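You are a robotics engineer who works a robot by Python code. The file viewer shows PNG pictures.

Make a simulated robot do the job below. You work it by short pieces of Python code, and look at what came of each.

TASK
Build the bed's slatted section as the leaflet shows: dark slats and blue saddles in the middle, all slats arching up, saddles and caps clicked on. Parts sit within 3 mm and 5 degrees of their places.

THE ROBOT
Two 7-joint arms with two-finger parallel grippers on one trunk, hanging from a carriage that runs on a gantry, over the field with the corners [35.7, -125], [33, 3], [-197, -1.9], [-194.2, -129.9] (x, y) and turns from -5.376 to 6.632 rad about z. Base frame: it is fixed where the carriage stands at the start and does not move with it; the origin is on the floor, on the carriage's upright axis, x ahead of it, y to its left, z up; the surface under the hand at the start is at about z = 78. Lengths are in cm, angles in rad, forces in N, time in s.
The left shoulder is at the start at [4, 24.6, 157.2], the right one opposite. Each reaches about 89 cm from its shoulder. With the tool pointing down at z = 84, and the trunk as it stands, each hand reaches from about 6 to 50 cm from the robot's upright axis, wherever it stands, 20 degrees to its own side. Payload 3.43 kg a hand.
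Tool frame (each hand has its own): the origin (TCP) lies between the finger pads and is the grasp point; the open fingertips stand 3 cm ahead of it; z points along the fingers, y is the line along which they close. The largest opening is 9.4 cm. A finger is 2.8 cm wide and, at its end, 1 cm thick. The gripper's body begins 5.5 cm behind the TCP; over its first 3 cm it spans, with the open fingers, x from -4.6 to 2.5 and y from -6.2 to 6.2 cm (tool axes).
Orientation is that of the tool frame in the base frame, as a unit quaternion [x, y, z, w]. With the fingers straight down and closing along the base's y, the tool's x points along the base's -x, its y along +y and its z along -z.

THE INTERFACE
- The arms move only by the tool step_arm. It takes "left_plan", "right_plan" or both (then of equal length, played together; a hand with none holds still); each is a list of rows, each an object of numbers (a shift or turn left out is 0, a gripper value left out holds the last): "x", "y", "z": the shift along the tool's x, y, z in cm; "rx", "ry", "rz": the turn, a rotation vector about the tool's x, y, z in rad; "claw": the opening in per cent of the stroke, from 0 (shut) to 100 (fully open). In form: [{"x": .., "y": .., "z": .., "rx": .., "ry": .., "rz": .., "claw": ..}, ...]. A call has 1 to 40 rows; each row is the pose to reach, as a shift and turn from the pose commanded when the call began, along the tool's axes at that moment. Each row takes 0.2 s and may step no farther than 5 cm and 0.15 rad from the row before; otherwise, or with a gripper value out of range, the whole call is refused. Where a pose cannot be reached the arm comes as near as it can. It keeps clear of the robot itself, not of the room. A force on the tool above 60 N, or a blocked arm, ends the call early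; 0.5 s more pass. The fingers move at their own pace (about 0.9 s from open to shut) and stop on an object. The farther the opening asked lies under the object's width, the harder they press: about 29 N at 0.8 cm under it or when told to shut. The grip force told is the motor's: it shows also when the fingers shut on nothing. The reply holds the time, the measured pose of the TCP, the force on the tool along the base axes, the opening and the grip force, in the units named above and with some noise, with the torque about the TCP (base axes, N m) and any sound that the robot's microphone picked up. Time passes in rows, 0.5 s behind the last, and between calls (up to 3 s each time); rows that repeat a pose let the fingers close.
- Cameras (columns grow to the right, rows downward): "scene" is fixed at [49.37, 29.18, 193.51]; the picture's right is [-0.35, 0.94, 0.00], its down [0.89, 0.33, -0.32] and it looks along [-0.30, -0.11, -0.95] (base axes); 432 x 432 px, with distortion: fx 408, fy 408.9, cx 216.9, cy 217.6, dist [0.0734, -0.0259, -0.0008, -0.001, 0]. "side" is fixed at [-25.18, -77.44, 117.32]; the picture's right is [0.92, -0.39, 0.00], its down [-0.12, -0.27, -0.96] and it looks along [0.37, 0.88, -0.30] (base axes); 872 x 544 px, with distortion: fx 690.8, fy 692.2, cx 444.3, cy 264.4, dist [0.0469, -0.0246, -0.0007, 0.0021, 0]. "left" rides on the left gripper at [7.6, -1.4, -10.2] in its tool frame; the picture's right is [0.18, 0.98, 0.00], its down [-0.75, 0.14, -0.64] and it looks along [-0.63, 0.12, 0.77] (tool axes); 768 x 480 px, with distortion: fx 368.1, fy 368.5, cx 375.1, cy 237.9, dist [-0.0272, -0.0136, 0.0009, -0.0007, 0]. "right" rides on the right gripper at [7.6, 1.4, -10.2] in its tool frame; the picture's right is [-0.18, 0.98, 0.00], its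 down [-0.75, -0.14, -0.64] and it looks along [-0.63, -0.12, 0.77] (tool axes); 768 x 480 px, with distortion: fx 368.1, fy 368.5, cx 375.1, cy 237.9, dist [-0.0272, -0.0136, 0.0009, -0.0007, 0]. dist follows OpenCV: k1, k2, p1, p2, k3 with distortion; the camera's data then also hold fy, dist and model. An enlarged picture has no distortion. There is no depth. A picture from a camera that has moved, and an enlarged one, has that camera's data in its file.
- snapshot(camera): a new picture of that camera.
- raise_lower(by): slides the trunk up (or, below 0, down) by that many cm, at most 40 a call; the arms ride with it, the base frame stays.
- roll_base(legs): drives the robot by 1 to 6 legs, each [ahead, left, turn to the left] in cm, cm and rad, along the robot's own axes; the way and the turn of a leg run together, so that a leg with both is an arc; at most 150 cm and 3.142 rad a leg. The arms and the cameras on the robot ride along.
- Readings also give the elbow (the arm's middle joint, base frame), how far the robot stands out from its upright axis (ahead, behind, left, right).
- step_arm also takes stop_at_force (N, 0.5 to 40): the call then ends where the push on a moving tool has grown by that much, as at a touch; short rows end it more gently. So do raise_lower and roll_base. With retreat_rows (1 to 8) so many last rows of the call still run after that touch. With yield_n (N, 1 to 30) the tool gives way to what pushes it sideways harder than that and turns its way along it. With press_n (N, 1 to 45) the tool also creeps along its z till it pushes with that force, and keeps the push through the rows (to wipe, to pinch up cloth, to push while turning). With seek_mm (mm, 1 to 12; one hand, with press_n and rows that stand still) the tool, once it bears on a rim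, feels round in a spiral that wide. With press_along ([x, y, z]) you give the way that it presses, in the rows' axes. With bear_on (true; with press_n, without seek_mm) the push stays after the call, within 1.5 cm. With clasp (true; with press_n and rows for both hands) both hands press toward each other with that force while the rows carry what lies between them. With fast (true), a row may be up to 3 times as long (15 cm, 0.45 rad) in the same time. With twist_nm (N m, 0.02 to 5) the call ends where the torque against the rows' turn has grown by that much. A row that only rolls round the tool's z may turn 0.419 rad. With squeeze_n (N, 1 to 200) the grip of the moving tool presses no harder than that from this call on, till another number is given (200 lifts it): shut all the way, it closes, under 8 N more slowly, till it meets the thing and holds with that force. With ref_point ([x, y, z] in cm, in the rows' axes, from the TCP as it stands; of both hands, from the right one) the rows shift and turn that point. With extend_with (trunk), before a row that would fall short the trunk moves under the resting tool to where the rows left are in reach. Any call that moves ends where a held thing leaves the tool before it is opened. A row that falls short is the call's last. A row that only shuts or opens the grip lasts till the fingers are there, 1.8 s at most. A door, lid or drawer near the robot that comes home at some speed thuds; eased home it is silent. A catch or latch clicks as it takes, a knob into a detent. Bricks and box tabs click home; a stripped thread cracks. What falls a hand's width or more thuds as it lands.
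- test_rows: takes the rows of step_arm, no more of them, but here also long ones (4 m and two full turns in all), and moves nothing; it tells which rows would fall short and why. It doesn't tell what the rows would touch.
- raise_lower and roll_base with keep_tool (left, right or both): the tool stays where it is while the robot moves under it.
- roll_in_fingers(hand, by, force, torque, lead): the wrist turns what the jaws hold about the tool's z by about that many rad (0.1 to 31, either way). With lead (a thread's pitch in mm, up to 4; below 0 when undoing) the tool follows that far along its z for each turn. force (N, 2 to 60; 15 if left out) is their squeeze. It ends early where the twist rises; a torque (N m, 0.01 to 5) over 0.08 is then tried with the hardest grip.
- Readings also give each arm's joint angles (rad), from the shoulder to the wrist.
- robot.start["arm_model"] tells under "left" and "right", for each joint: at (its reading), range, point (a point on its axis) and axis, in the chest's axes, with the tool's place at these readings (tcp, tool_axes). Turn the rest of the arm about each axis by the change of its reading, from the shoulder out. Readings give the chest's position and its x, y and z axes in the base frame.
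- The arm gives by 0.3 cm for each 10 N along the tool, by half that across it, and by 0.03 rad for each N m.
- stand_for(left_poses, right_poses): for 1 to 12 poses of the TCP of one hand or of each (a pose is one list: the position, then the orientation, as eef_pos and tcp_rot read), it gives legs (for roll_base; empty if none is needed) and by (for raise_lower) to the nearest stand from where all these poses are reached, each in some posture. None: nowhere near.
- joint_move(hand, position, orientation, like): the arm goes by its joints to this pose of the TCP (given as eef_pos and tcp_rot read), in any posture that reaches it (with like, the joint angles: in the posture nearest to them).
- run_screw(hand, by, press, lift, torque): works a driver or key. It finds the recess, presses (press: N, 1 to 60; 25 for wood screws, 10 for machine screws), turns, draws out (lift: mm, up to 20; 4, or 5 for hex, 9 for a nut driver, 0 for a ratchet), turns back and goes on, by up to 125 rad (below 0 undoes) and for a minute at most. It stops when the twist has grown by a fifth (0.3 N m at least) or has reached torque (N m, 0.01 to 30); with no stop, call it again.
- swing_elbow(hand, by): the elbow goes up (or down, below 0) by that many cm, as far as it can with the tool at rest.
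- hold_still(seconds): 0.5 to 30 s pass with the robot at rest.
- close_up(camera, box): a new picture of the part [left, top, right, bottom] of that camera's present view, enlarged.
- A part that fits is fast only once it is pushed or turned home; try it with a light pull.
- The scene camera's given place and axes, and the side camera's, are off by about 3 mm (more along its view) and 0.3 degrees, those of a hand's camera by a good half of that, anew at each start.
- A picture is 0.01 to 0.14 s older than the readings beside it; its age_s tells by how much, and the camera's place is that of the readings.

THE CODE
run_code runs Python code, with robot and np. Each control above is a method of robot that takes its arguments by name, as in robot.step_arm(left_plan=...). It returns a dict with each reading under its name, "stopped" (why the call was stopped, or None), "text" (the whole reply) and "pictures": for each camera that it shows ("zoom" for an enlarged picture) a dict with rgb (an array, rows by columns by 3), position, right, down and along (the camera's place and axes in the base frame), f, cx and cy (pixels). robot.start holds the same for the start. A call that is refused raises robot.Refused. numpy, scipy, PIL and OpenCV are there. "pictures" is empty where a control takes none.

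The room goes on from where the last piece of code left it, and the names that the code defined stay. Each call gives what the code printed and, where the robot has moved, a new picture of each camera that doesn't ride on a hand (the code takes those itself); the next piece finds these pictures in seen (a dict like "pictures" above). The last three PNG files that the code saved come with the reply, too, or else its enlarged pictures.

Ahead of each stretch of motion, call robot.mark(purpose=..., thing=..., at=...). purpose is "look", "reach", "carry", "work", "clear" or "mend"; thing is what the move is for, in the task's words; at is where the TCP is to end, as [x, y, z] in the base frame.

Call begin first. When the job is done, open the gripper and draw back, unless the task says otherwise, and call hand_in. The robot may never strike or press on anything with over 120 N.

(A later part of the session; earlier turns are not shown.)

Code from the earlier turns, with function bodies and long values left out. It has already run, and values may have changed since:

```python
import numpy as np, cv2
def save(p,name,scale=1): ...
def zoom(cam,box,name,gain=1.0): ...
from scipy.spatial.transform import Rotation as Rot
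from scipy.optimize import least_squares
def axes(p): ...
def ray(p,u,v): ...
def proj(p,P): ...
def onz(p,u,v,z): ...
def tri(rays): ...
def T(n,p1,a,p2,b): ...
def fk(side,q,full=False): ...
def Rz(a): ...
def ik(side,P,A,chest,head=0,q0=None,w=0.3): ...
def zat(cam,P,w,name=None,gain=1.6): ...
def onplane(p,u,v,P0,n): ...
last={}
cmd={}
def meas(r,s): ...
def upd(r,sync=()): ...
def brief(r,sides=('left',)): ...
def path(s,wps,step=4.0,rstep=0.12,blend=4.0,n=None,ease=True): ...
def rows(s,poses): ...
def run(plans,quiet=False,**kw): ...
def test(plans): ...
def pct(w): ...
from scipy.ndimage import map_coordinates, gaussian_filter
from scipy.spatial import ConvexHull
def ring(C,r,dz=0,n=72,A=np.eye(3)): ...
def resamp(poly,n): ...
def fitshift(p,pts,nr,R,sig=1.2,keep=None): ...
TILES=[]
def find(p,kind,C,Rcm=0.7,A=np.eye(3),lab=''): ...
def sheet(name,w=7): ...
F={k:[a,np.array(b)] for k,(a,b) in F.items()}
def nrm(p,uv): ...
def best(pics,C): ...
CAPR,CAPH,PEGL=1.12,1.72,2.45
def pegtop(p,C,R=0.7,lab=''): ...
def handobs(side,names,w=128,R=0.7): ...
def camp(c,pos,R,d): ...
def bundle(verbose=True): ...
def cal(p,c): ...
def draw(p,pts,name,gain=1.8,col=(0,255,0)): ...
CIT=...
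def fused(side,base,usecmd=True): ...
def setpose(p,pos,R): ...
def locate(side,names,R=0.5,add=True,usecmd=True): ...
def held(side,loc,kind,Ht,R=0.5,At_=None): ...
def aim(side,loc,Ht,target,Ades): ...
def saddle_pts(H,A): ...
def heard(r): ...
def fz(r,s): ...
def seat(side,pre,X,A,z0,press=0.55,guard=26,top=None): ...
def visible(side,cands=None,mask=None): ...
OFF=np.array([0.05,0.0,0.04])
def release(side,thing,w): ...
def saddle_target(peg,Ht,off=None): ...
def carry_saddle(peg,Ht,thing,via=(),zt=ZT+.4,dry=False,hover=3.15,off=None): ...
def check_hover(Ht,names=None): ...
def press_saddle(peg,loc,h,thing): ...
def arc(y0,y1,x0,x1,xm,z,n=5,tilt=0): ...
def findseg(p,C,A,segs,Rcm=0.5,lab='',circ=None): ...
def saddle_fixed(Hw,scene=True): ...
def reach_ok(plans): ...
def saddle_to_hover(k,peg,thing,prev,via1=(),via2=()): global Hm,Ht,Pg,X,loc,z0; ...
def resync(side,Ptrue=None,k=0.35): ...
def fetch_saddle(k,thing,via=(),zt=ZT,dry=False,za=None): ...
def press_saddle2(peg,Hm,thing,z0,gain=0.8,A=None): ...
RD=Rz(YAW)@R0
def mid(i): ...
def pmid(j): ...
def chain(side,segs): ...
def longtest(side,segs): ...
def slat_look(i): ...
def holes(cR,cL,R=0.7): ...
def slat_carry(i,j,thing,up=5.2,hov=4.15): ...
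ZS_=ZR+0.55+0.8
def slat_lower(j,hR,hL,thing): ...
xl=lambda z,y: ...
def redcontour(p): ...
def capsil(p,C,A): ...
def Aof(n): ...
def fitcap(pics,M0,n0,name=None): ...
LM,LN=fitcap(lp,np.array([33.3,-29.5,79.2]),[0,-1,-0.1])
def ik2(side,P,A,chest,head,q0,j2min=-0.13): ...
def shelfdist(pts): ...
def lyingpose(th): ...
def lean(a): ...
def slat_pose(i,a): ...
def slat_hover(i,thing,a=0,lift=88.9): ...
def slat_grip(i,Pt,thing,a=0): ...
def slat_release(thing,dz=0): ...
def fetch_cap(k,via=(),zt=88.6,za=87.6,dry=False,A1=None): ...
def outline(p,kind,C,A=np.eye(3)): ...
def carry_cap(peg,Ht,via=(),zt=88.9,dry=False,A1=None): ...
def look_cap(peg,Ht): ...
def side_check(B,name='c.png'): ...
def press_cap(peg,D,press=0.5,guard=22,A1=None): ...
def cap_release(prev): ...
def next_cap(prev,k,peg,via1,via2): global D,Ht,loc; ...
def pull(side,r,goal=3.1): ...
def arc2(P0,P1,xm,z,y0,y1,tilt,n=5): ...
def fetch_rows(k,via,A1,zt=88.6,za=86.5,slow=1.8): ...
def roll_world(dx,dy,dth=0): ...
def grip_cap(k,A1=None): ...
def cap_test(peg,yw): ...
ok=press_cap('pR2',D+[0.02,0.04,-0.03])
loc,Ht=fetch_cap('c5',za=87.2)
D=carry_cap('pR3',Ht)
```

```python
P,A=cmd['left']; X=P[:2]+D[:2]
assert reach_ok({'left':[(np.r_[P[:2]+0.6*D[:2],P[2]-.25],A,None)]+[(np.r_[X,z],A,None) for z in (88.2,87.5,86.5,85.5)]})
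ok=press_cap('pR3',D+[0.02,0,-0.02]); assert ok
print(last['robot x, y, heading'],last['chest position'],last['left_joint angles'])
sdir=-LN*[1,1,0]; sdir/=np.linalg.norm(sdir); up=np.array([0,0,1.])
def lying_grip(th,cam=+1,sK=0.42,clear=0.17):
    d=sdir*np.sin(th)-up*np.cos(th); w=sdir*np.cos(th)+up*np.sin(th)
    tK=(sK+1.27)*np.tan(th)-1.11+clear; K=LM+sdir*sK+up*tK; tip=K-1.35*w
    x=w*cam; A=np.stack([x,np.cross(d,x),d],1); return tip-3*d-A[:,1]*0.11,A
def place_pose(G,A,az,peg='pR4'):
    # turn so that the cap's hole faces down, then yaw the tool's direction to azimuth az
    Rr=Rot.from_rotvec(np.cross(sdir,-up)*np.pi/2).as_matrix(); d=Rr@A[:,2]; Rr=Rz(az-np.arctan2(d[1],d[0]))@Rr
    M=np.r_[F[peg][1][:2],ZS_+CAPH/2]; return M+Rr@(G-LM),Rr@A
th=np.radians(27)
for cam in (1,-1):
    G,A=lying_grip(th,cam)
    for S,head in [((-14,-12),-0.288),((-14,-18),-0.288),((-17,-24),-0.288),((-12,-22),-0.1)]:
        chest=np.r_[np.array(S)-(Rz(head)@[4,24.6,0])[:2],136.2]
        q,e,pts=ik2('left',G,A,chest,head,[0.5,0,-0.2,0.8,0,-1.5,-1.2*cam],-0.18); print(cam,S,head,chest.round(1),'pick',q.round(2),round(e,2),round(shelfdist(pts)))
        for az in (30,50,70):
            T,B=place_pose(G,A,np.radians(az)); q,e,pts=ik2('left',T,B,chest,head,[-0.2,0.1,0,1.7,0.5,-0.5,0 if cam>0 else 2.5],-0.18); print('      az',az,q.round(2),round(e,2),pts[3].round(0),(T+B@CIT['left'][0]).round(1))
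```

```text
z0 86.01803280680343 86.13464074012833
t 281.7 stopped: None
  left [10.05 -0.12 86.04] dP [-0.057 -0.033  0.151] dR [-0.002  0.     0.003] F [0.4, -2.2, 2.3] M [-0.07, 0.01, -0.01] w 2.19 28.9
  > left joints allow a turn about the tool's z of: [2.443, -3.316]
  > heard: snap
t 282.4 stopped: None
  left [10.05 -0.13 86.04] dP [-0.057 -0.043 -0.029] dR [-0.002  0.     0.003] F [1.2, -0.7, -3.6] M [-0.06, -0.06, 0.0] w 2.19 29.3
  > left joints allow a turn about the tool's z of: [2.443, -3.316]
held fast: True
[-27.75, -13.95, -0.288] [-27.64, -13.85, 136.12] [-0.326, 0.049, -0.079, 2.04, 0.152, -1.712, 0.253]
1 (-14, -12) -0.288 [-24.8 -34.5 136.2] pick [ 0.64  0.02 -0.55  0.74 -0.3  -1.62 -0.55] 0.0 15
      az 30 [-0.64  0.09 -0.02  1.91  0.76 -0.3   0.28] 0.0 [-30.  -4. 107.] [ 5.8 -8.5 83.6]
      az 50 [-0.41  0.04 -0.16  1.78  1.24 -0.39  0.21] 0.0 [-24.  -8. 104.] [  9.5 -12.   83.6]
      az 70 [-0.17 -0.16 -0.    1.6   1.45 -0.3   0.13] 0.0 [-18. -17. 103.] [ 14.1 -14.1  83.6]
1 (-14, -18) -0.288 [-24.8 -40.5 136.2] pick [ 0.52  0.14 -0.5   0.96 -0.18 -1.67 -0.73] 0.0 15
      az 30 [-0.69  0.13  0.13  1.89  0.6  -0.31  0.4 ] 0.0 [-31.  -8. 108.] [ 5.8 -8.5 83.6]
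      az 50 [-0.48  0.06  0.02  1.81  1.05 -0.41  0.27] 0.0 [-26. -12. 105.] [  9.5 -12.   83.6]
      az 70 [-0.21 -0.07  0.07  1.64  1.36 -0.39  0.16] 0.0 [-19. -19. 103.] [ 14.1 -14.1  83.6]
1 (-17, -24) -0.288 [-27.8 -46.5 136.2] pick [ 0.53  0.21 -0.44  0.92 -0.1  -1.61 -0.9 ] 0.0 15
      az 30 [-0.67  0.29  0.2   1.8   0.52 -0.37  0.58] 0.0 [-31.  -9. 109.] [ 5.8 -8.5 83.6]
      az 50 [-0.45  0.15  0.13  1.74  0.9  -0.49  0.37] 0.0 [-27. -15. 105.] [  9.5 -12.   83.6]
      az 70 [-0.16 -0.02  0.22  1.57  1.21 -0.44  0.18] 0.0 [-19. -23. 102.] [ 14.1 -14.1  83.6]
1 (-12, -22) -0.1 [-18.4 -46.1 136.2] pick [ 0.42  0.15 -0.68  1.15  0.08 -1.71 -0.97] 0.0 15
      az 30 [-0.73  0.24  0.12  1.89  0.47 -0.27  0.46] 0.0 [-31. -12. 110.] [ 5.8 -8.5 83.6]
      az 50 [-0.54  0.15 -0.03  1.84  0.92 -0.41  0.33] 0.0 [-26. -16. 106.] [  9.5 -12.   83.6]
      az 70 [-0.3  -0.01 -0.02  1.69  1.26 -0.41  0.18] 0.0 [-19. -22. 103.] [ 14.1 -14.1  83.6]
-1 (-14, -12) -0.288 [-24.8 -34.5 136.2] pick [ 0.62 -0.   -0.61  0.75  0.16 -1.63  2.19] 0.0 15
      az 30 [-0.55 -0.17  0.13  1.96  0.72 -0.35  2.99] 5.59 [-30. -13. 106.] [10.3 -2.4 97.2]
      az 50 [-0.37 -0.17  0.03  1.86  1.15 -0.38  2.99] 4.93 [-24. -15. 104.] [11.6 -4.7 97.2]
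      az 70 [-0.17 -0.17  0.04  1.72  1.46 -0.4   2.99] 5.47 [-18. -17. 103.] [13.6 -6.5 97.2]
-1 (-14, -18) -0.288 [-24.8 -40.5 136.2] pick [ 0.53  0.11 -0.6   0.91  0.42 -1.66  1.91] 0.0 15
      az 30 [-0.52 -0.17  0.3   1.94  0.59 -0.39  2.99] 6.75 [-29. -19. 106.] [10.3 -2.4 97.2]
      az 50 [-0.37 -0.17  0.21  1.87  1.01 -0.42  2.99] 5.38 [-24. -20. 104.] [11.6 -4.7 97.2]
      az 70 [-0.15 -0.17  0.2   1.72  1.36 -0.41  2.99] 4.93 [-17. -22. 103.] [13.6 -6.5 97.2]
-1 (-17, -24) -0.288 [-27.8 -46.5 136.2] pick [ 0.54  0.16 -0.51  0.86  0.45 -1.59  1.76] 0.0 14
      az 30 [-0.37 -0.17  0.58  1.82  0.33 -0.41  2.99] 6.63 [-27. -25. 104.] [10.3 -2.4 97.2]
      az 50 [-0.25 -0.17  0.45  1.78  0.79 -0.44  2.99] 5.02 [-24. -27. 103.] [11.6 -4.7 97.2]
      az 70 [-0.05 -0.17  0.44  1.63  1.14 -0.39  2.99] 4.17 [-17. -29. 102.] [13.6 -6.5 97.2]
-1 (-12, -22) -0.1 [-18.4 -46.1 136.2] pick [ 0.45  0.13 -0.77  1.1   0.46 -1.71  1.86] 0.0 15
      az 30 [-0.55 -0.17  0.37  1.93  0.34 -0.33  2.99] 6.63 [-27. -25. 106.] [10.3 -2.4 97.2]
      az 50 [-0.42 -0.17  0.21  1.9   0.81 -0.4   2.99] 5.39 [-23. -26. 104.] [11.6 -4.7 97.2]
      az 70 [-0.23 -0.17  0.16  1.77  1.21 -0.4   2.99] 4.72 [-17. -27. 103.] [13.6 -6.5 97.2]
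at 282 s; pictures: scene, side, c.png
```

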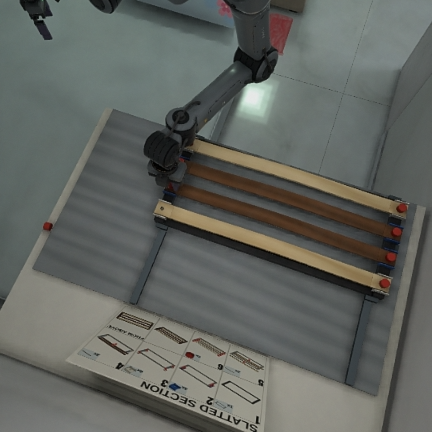

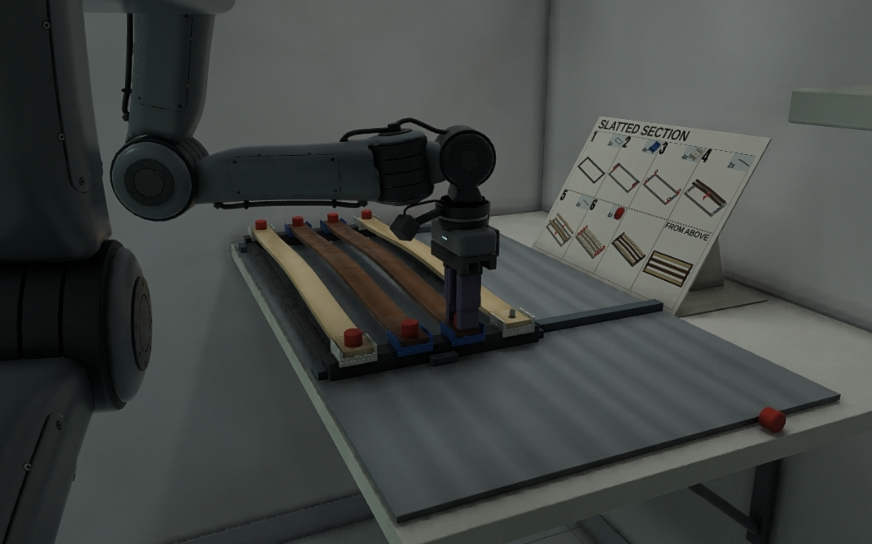

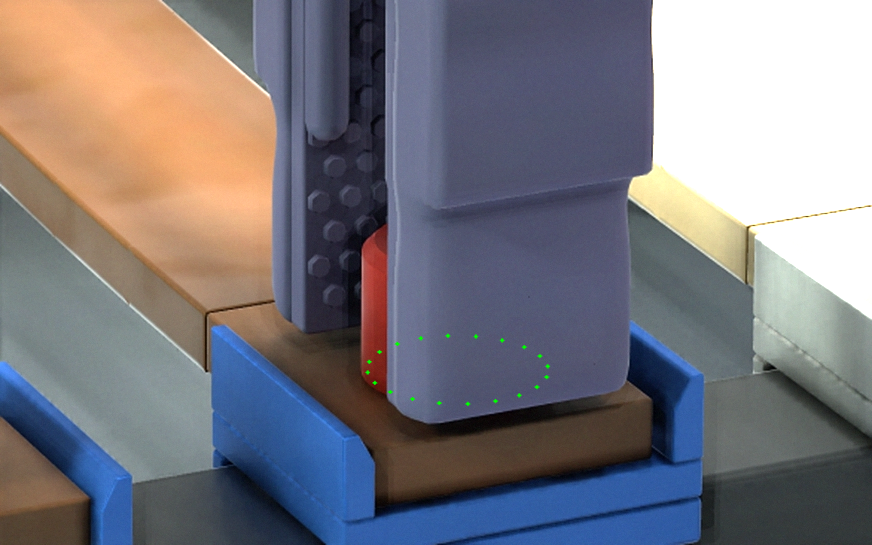

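```python
def lying_grip(th,sK=0.52,clear=0.13):
    d=sdir*np.sin(th)-up*np.cos(th); w=sdir*np.cos(th)+up*np.sin(th)
    tK=(sK+1.30)*np.tan(th)-1.12+clear; K=LM+sdir*sK+up*tK; tip=K-1.37*w
    A=np.stack([w,np.cross(d,w),d],1); return tip-2.97*d-A[:,1]*0.11,A
th=np.radians(24); GL,AL=lying_grip(th); print(GL,AL)
LM2,LN2=fitcap([cal(zat('side',LM,90),'side'),cal(zat('scene',LM,40),'scene')],LM,LN)
ROLL=np.array([1.8,-22.6,0]); Hv=GL+[0,0,3.8]-ROLL; print(Hv)
P,A=cmd['left']
for tl in (0.15,0.3):
    Amid=Rz(-0.6)@Rot.from_rotvec([0,-tl,0]).as_matrix()@RD
    pp=path('left',[([P[0],P[1],88.6],A),([21,-5.5,88.6],Amid),(Hv,AL)],step=4.2,rstep=0.135,blend=2.2); print(tl,len(pp),reach_ok({'left':pp}))
T,B=place_pose(GL,AL,np.radians(40)); print(T)
print(robot.stand_for(left_poses=[list(p)+list(Rot.from_matrix(a).as_quat()) for p,a in ((GL,AL),(GL+[0,0,4],AL),(T,B),(T+[0,0,3],B))])['text'])
```

```text
[ 33.329 -31.375  81.134] [[-0.034  0.999 -0.015]
 [ 0.913  0.037  0.406]
 [ 0.407 -0.    -0.914]]
cap centre [ 33.383 -29.392  79.149] top axis [ 0.044 -0.999  0.003] grow -0.037 rms 0.029
[31.529 -8.775 84.934]
0.15 15 True
0.3 16 True
[16.24  -1.206 85.555]
legs: [[15.0, -15.0, 0.0]]
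by: -10.0
at 282 s; pictures: scene, side, 656_zoom.png, 657_zoom.png
```

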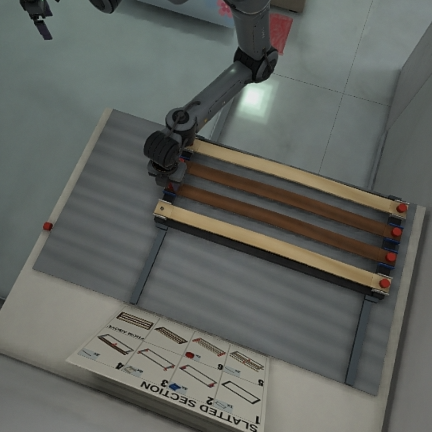

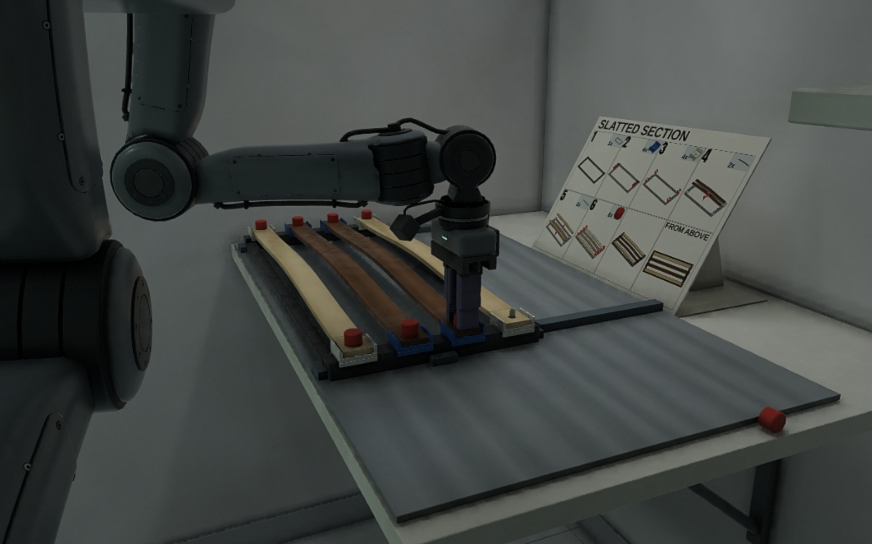

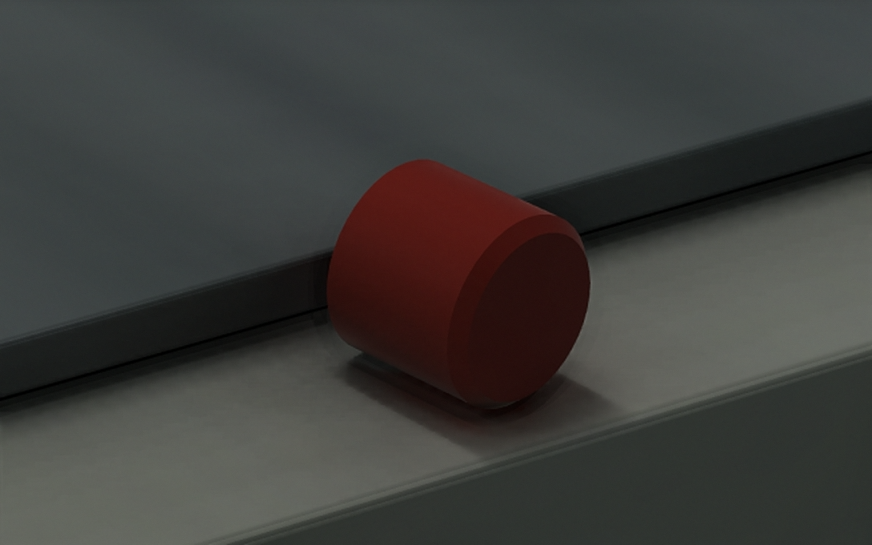

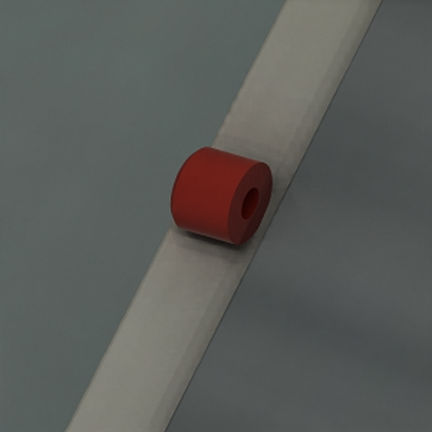

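```python
BODY=np.array([[x,y,z] for x in(-4.6,2.5) for y in(-6.2,6.2) for z in(-5.5,-8.5,-12)]+[[x,y,3] for x in(-1.4,1.4) for y in(-2.2,2.2)]+[[8.6+a,-1.6+b,-11.5+c] for a in(-2,2) for b in(-2,2) for c in(-2,2)])
def height(X):
    h=np.where((X[:,1]>-30.8),78.95,0.)
    h=np.where((X[:,0]<21.5)&(X[:,1]>-2.4),83.1,h)
    h=np.where((X[:,0]<21.5)&(X[:,1]>-3.6)&(X[:,1]<=-2.4),80.2,h)
    for j in(1,2,3): h=np.where(np.linalg.norm(X[:,:2]-F['pR%d'%j][1][:2],axis=1)<2.5,84.5,h)
    return h
def clear(pp): return [round(float(((P+BODY@A.T)[:,2]-height(P+BODY@A.T)).min()),1) for P,A,_ in pp]
AZ=np.radians(40); T,B=place_pose(GL,AL,AZ); print(Rot.from_matrix(B@AL.T).magnitude())
P,A=cmd['left']; Amid=Rz(-0.6)@Rot.from_rotvec([0,-0.2,0]).as_matrix()@RD
seg1=([([P[0],P[1],88.6],A),([21,-5.5,88.6],Amid),(Hv,AL)],dict(step=9,rstep=0.3))
seg2=([(GL-ROLL,AL)],dict(n=2))
HB=T+[0,0,2.6]
seg3=([(GL+[0,0,5]-ROLL,AL),(HB+[0,0,1.5]-ROLL,B),(HB-ROLL,B)],dict(step=4.2,rstep=0.135,blend=2))
seg4=([(T-[0,0,0.6]-ROLL,B)],dict(n=3))
pp=chain('left',[seg1,seg2,seg3,seg4]); print(len(pp),reach_ok({'left':pp}))
n0=len(chain('left',[seg1,seg2])); print(clear([(p+ROLL,a,c) for p,a,c in pp[n0:]]))
q=last['left_joint angles']
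for p,a,c in pp[n0-1::3]:
    q,e,pts=ik2('left',p,a,last['chest position'],-0.288,q,-0.2); print(q.round(2),round(e,2),(pts[3]+ROLL).round(0),(pts[5]+ROLL).round(0),round(shelfdist(pts+ROLL)))
```

```text
2.510003263230509
35 True
[2.3, 4.0, 3.9, 4.0, 4.1, 4.3, 4.5, 4.7, 4.7, 4.8, 5.0, 5.1, 5.4, 5.6, 5.9, 6.3, 6.2, 3.8, 3.9, 4.0, 3.7, 2.6, 1.4, -0.0, -0.6]
[ 0.62  0.07 -0.47  0.8  -0.4  -1.6  -0.52] 0.0 [  6. -19. 110.] [ 34. -39.  98.] 15
[ 0.43  0.15 -0.37  1.24 -0.33 -1.76 -0.51] 0.0 [  2. -15. 107.] [ 31. -36. 104.] 12
[ 0.2   0.32 -0.42  1.59  0.03 -1.65 -0.44] 0.0 [ -3.  -8. 105.] [ 25. -30. 105.] 17
[ 0.02  0.52 -0.48  1.82  0.19 -1.49 -0.1 ] 0.0 [ -7.   0. 106.] [ 19. -25. 104.] 22
[-0.01  0.79 -0.77  1.93  0.67 -1.35  0.15] 0.0 [ -7.   7. 111.] [ 14. -20. 103.] 26
[ 0.04  0.86 -1.07  1.92  1.38 -1.19  0.08] 0.0 [ -6.   8. 112.] [  9. -17. 101.] 30
[-0.37  0.57 -0.55  1.94  1.36 -0.76  0.1 ] 0.0 [-18.   5. 108.] [  5. -14.  99.] 34
[-0.53  0.29 -0.24  1.92  1.21 -0.47  0.29] 0.0 [-26.  -1. 106.] [  3. -12.  97.] 37
[-0.52  0.19 -0.16  1.8   1.07 -0.36  0.34] 0.0 [-27.  -5. 106.] [  3. -12.  93.] 39
at 282 s; pictures: scene, side
```

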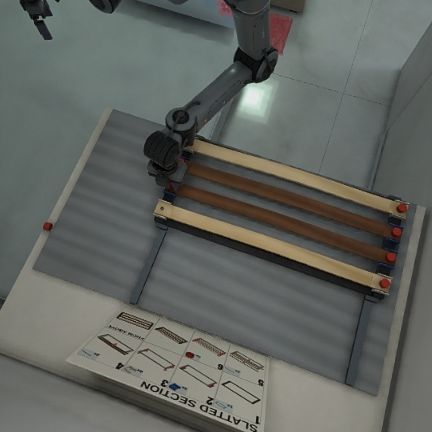

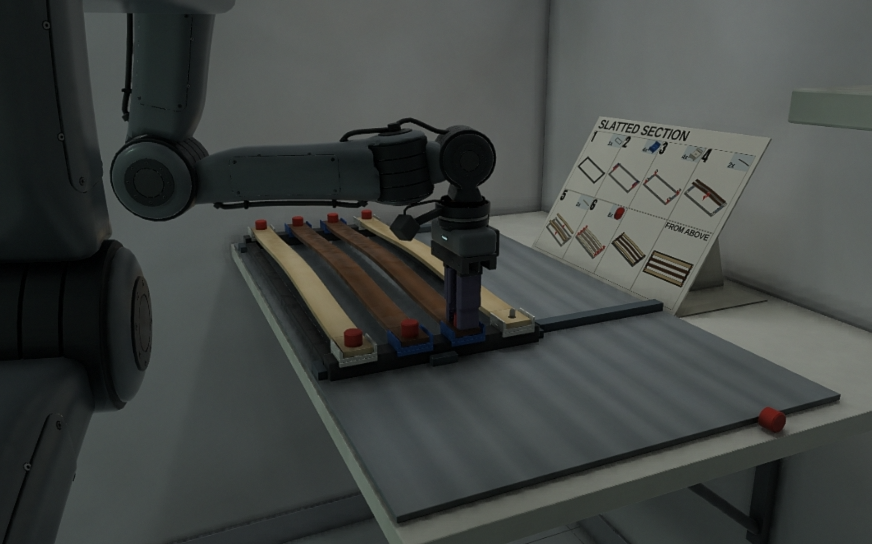

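```python
cap_release('pR3')
P,A=cmd['left']
pp=path('left',[([P[0],P[1],88.6],A),([21,-5.5,88.6],Amid),(Hv+OFF,AL)],step=4.2,rstep=0.135,blend=2.2); assert reach_ok({'left':pp})
robot.mark(purpose='reach',thing='cap lying at the edge',at=list(GL))
r=run({'left':pp}); assert not r['stopped'] and 'out of reach' not in r['text']
r=roll_world(ROLL[0],ROLL[1]); print(last['left_joint angles'])
save(robot.snapshot(camera='left')['pictures']['left'],'l.png')
zat('side',LM+[0,-1,2],200,'a.png',2.2)
```

```text
released 4.22 
t 286.9 stopped: None
  left [31.55 -8.62 84.86] dP [-0.029  0.155 -0.114] dR [ 0.     0.001 -0.   ] F [-0.2, 0.0, 0.3] M [-0.01, 0.01, -0.02] w 4.22 0.0
  > left joints allow a turn about the tool's z of: [3.491, -5.236]
base [-27.75  -13.95   -0.288] [-25.84  -36.72   -0.292] None
t 288.9 stopped: None
  left [ 33.08 -31.28  84.84] dP [-0.429  0.502 -0.134] dR [0.001 0.    0.001] F [0.4, -0.6, 0.1] M [0.01, 0.0, -0.02] w 4.22 0.0
  right [-34.71 -92.29  73.24] dP [0.324 0.434 0.24 ] dR [-0.002  0.004 -0.002] F [-0.3, 0.3, -0.4] M [-0.02, -0.01, 0.0] w 9.41 0.0
[0.56, 0.087, -0.405, 0.988, -0.387, -1.742, -0.581]
at 289 s; pictures: scene, side, l.png, a.png
```

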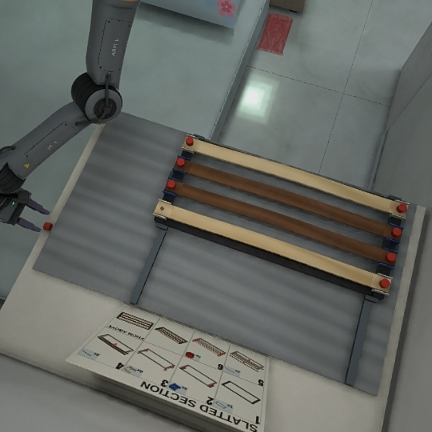

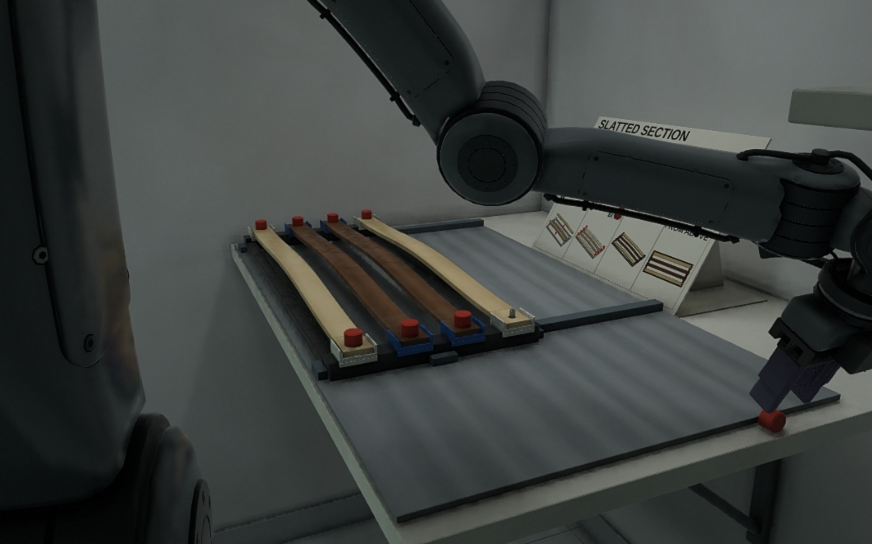

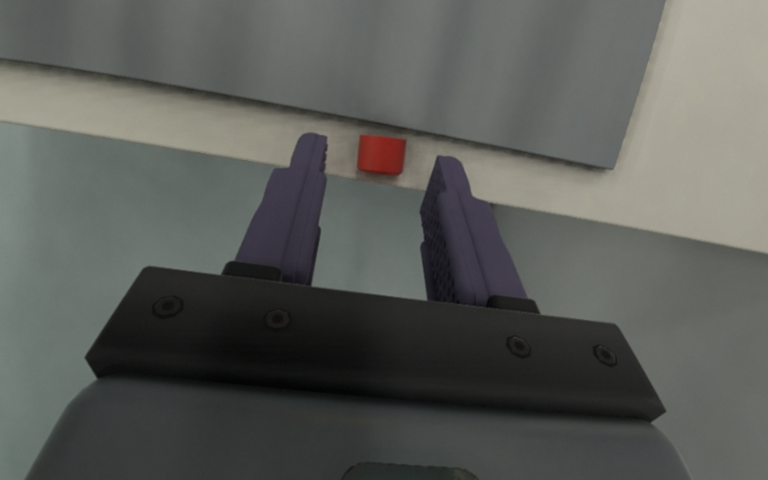

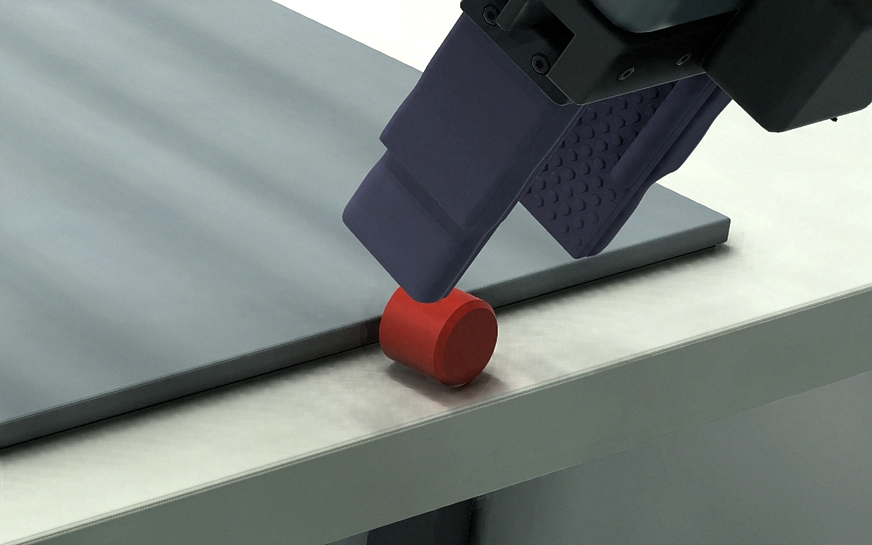

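```python
LM=(LM+LM2)/2; LN=(LN+LN2)/2; LN[2]=0; LN/=np.linalg.norm(LN); sdir=-LN; GL,AL=lying_grip(th)
TILES.clear()
def locate_lying():
    loc=locate('left',[],usecmd=False); Ct=LM+LN*CAPH/2
    z=setpose(zat('left',LM,140),loc[2],loc[3]); uv,res,ok,gr=find(z,'cap',Ct,0.7,A=Aof(LN),lab='lying'); print(res,ok,gr)
    s=onz(z,*uv,Ct[2])-Ct; print('shift',s); return loc[0]-s,loc[1]
Pt,At=locate_lying(); print(Pt,'goal',GL,'rot err',Rot.from_matrix(At@AL.T).as_rotvec())
def fingerpts(Pt,At,w): return np.array([Pt+At@np.array([x,0.11+sy*(w/2+t),2.97]) for x in(-1.37,0,1.37) for sy in(-1,1) for t in(0,1)])
draw(cal(zat('side',LM+[0,-1,2.5],130),'side'),fingerpts(Pt,At,4.22),'a.png',2.6)
draw(cal(zat('scene',LM+[0,-1,2.5],50),'scene'),fingerpts(Pt,At,4.22),'b.png',2)
sheet('c.png',3)
```

```text
locate [] res None tool [ 33.114 -31.285  84.916] -cmd [-0.395  0.497 -0.058] rot [ 1.217 -0.446  0.734]
0.7010421170793599 0.3333333333333333 0.0019360406419218921
shift [0.092 0.101 0.   ]
[ 33.022 -31.386  84.916] goal [ 33.344 -31.355  81.13 ] rot err [ 0.001 -0.    -0.007]
at 289 s; pictures: a.png, b.png, c.png
```

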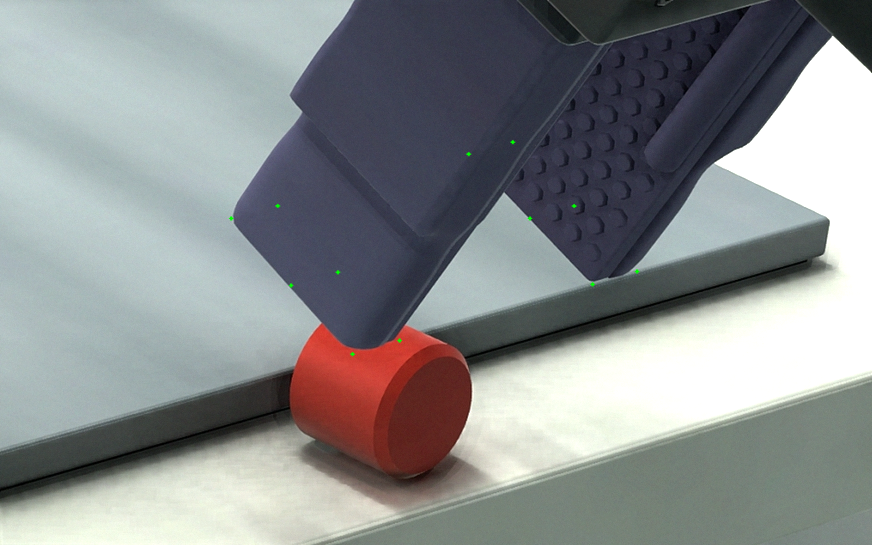

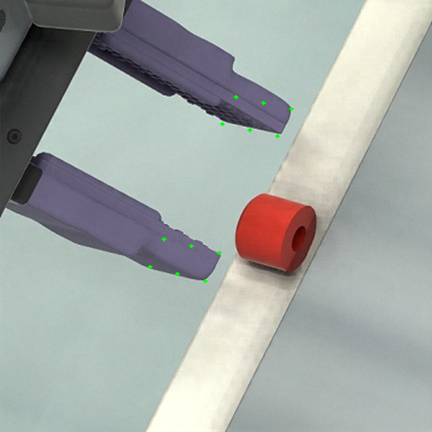

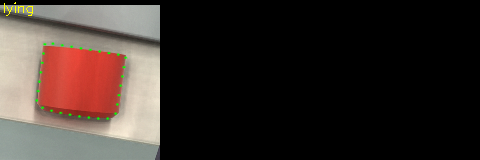

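```python
cmd['left']=(Pt.copy(),At.copy())
pp=[(GL+[0,0,z],AL,None) for z in (3.1,2.3,1.5,0.8,0.35,0.1,0)]; assert reach_ok({'left':pp})
robot.mark(purpose='reach',thing='cap lying at the edge',at=list(GL))
r=run({'left':pp},stop_at_force=5)
draw(cal(zat('side',LM+[0,-0.5,1],110),'side'),fingerpts(GL,AL,4.22),'a.png',2.6)
draw(cal(zat('scene',LM+[0,-0.5,1],45),'scene'),fingerpts(GL,AL,4.22),'b.png',2)
zat('left',LM,220,'c.png',1.5)
```

```text
t 291.1 stopped: None
  left [ 33.46 -31.43  81.19] dP [ 0.116 -0.075  0.06 ] dR [ 0.003 -0.     0.003] F [-0.6, 1.0, 3.1] M [0.05, -0.02, -0.03] w 4.18 0.1
  > left joints allow a turn about the tool's z of: [3.142, -4.887]
at 291 s; pictures: scene, side, a.png, b.png, c.png
```

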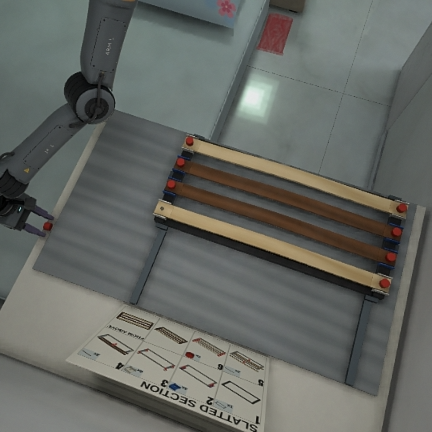

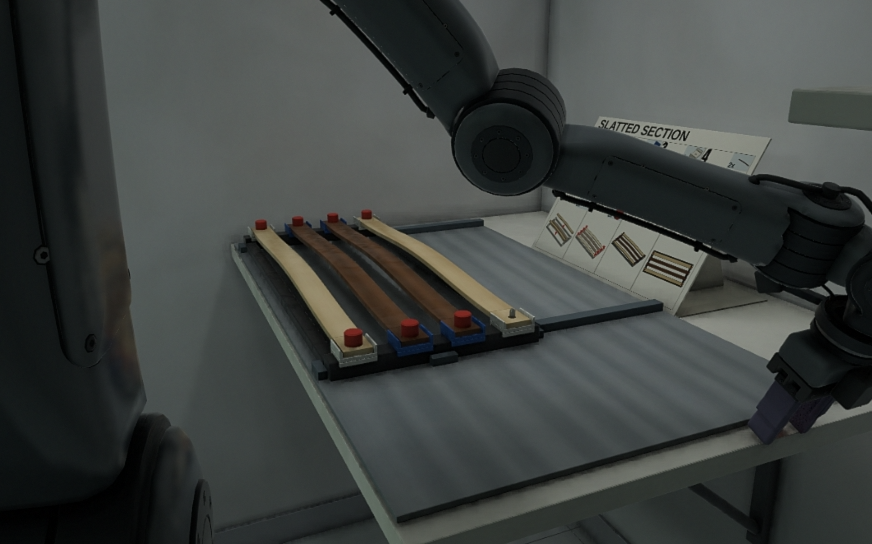

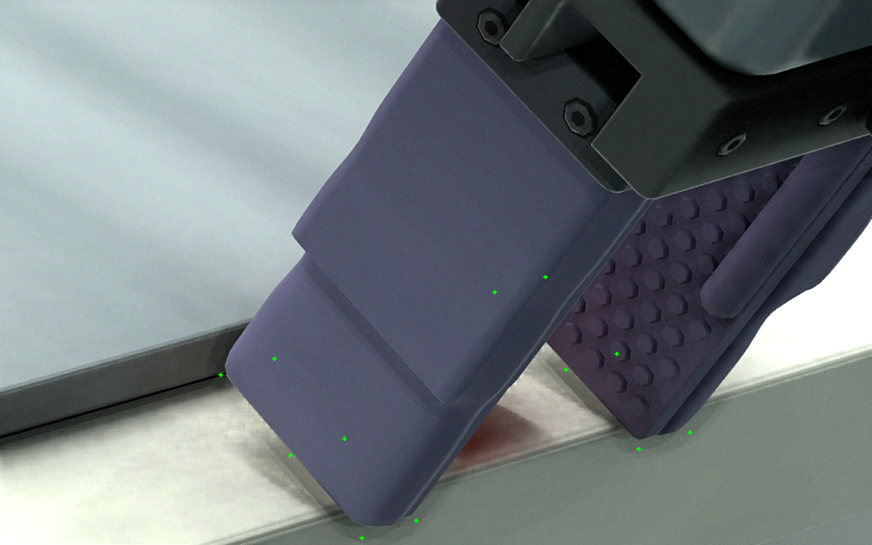

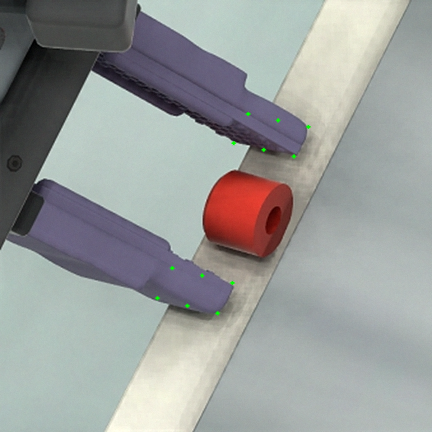

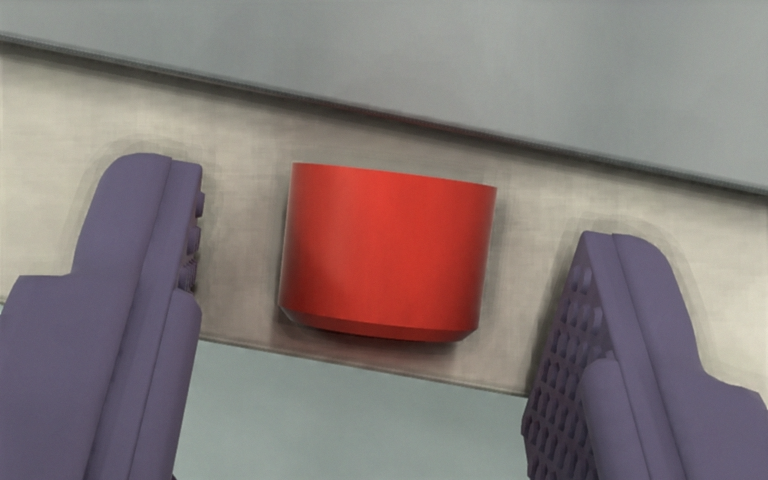

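```python
P,A=cmd['left']; P=P+[0,0,0.1]
r=run({'left':[(P,A,None),(P,A,0)]})
draw(cal(zat('scene',LM+[0,-0.5,1],45),'scene'),None,'b.png',2)
zat('left',LM,220,'c.png',1.5)
loc=locate('left',[],usecmd=False)
zl=setpose(zat('left',LM,160),loc[2],loc[3])
```

```text
t 292.2 stopped: None
  left [ 33.39 -31.41  81.12] dP [ 0.046 -0.055 -0.11 ] dR [ 0.002 -0.002  0.002] F [0.2, -0.5, 0.1] M [-0.03, -0.05, 0.0] w 2.23 29.3
  > left joints allow a turn about the tool's z of: [3.142, -4.887]
locate [] res None tool [ 33.446 -31.405  81.167] -cmd [ 0.101 -0.05  -0.062] rot [ 1.764 -2.759  1.97 ]
at 292 s; pictures: scene, side, b.png, c.png
```

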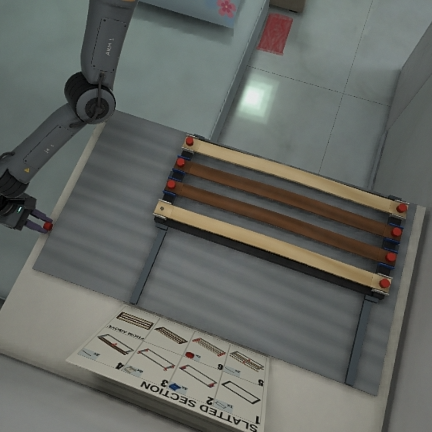

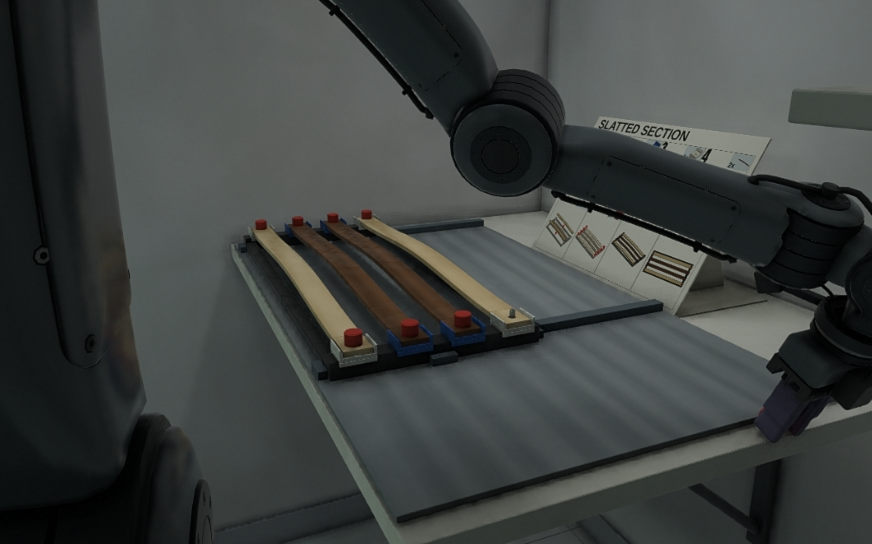

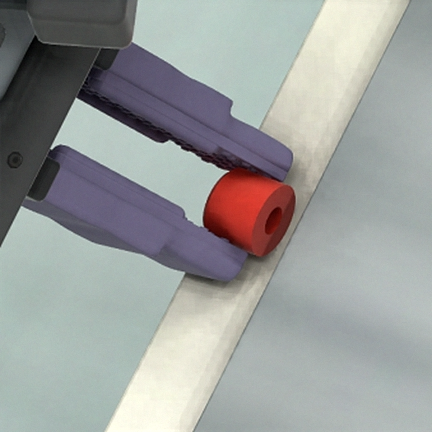

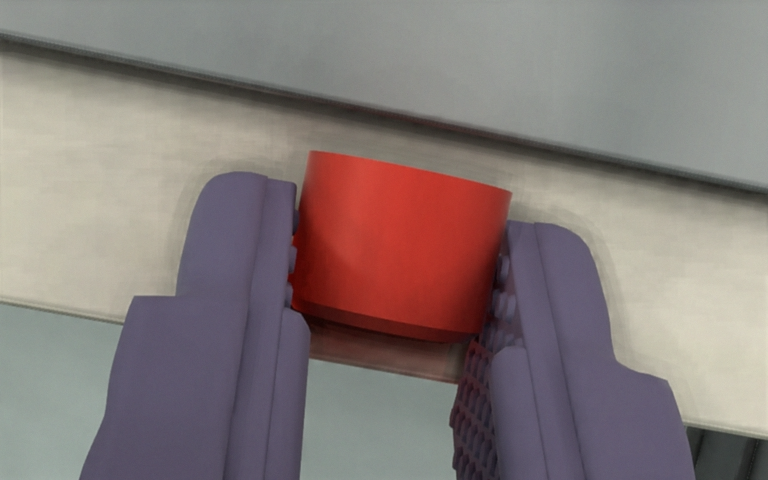

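```python
Ptrue=GL+[0.06,-0.02,0.06]; Mt=AL.T@(LM+[0.08,0.03,0]-Ptrue); print(Mt)
cmd['left']=(Ptrue+OFF,cmd['left'][1])
_,B=place_pose(GL,AL,AZ); Pg=F['pR4'][1]; T=np.r_[Pg[:2],ZS_+CAPH/2]-B@Mt+OFF; HB=T+[0,0,2.7]
P,A=cmd['left']
pp=path('left',[(P+[0,0.2,2.0],A),(P+[-0.5,2.5,5],A),(HB+[0,0,1.5],B),(HB,B)],step=4.2,rstep=0.125,blend=1.5)
print(len(pp),clear(pp)); assert reach_ok({'left':pp})
robot.mark(purpose='carry',thing='cap',at=list(T))
r=run({'left':pp}); print(last['left_joint angles'])
Mw=np.r_[Pg[:2],ZS_+CAPH/2+2.7]
capm=lambda M,n:np.r_[ring(M+n*CAPH/2,CAPR-.15,0,20,Aof(n)),ring(M+n*CAPH/2,CAPR,-CAPH,20,Aof(n))]
zsc=cal(zat('scene',Mw,45),'scene'); draw(zsc,capm(Mw,up),'a.png',1.8)
zsd=cal(zat('side',Mw-[0,0,1],110),'side'); draw(zsd,capm(Mw,up),'b.png',2.4)
loc=locate('left',[],usecmd=False); zl=setpose(zat('left',Mw-[0,0,1.3],330),loc[2],loc[3]); draw(zl,np.r_[capm(Mw,up),ring(Pg,.24,n=8)],'c.png',1.5)
```

```text
[0.989 0.132 2.669]
24 [2.3, 3.8, 4.0, 4.0, 4.1, 4.3, 4.5, 4.7, 4.8, 4.9, 5.0, 5.1, 5.3, 5.5, 5.7, 5.9, 6.2, 6.6, 6.2, 4.0, 4.1, 4.2, 3.9, 2.7]
t 298.4 stopped: None
  left [16.05 -1.47 88.43] dP [-0.208 -0.208  0.086] dR [ 0.005 -0.002  0.001] F [-0.3, -0.8, -0.6] M [-0.04, 0.02, 0.02] w 2.22 29.4
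  > left joints allow a turn about the tool's z of: [3.316, -2.269]
[-0.541, 0.182, -0.143, 1.899, 1.091, -0.389, 0.265]
locate [] res None tool [16.126 -1.435 88.37 ] -cmd [-0.132 -0.174  0.025] rot [ 4.766 -2.543 -0.156]
at 298 s; pictures: scene, side, a.png, b.png, c.png
```

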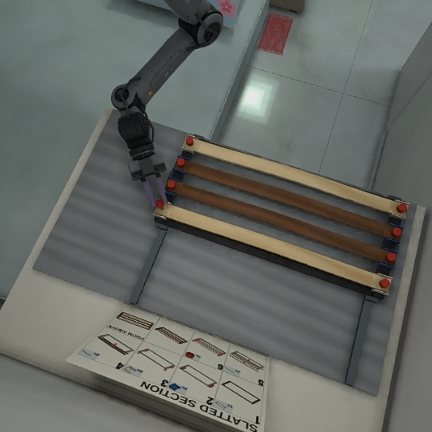

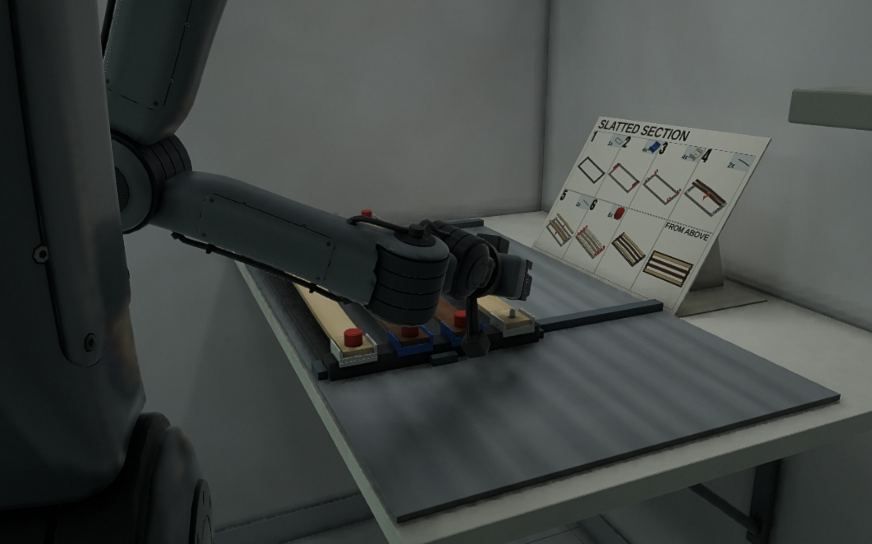

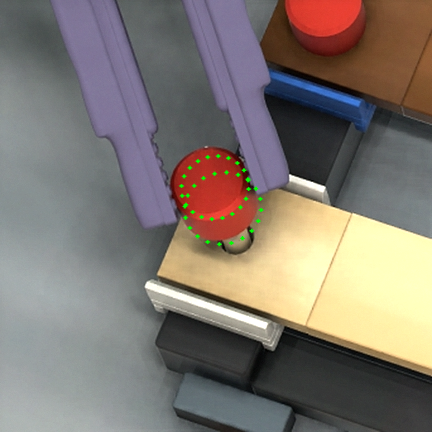

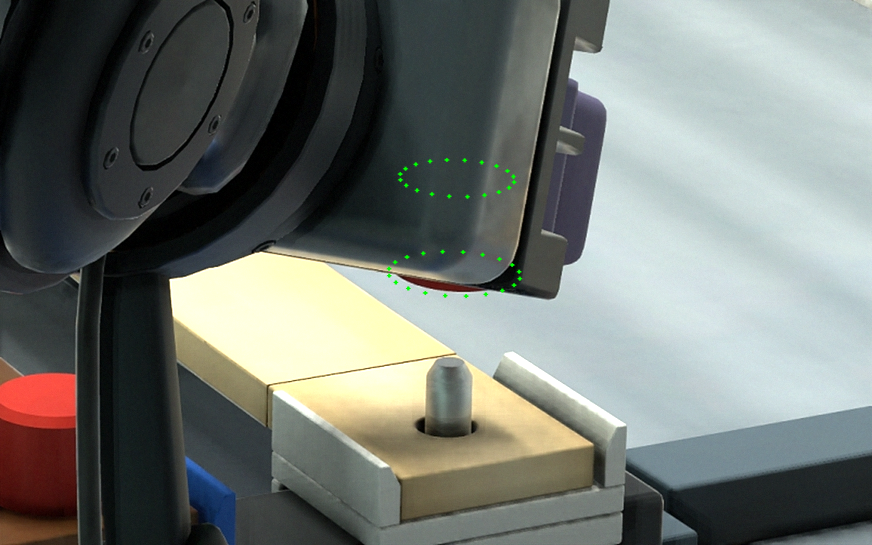

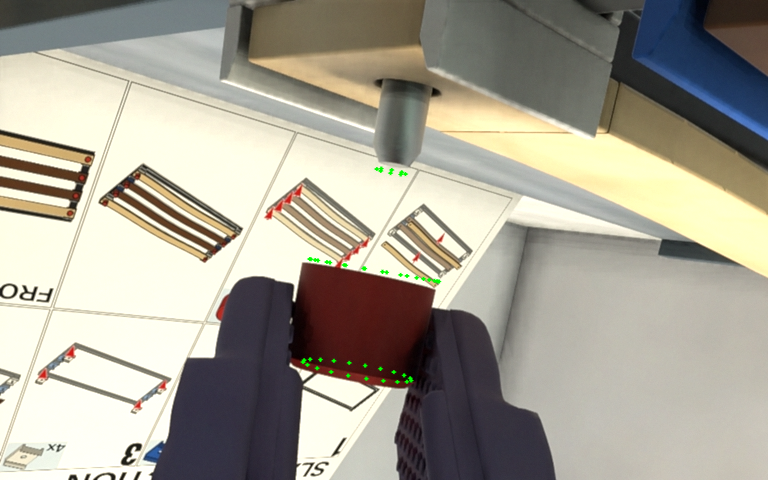

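```python
TILES.clear()
zp=setpose(zat('left',Pg,128),loc[2],loc[3]); uv,res,ok,gr=find(zp,'pegs',Pg,0.4,lab='peg'); o,d=ray(zp,*uv); miss=(Pg-o)-d*((Pg-o)@d); print('peg fit',res,ok,gr,'camera shift',miss)
pos2=loc[2]+miss
zc=setpose(zat('left',Mw,150),pos2,loc[3]); zsc=cal(zat('scene',Mw,40),'scene')
def edge_pts(p,M):
    a=np.asarray(p['rgb']).astype(float); R_,G_,B_=[gaussian_filter(a[...,i],0.8) for i in range(3)]
    m=(R_-G_)/(R_+G_+8); u=proj(p,M)
    cs,_=cv2.findContours((m>0.25).astype(np.uint8),cv2.RETR_EXTERNAL,cv2.CHAIN_APPROX_NONE)
    c=max(cs,key=lambda c:cv2.pointPolygonTest(c,(float(u[0]),float(u[1])),True))[:,0].astype(float); return c[::max(1,len(c)//150)]
def fit2(pics,M0):
    cs=[edge_pts(p,M0) for p in pics]
    def par(x): n=np.r_[x[3:5],1]; return x[:3],n/np.linalg.norm(n)
    def f(x,raw=False):
        M,n=par(x); o=[]
        for k,(p,c) in enumerate(zip(pics,cs)):
            X=np.r_[ring(M+n*CAPH/2,CAPR-.15,0,A=Aof(n)),ring(M+n*CAPH/2,CAPR,-.15,A=Aof(n)),ring(M+n*CAPH/2,CAPR,-CAPH,A=Aof(n))]; U=proj(p,X); U=U[ConvexHull(U).vertices]
            s=p['f']/((M-p['position'])@axes(p)[2]); E=np.roll(U,-1,0)-U; N=np.c_[E[:,1],-E[:,0]]; N/=np.linalg.norm(N,axis=1)[:,None]+1e-12; N*=np.sign(((U-U.mean(0))*N).sum(1))[:,None]
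            o.append(((c[:,None]-U[None])*N[None]).sum(2).max(1)/s-x[5+k])
        o=np.concatenate(o)
        return o if raw else np.r_[np.where(o<0,-0.04*np.tanh(-o/0.04),o),x[5:]*2]
    s=least_squares(f,np.r_[M0,0,0,np.zeros(len(pics))],loss='soft_l1',f_scale=0.02); M,n=par(s.x); print('centre-peg',M-Pg,'axis',n,'grow',s.x[5:],'med',np.median(np.abs(f(s.x,True)))); return M,n
Mc,nc=fit2([zc,zsc],Mw+[-0.15,-0.15,0.05])
draw(zc,capm(Mc,nc),'a.png',2.0); draw(zsc,capm(Mc,nc),'b.png',1.6); draw(setpose(zp,pos2,loc[3]),np.r_[ring(Pg,.24,n=12),ring(Pg,.395,-.3,n=12),ring(Pg,.395,-1.05,n=12)],'c.png',1.6)
print('bottom',Mc-nc*CAPH/2-Pg)
```

```text
peg fit 0.443264040084997 0.43902439024390244 0.001135670847517862 camera shift [ 0.03  -0.012  0.103]
centre-peg [-0.013 -0.147  2.696] axis [-0.035 -0.072  0.997] grow [-0.008 -0.005] med 0.011243843447002737
bottom [ 0.018 -0.086  1.838]
at 298 s; pictures: a.png, b.png, c.png
```

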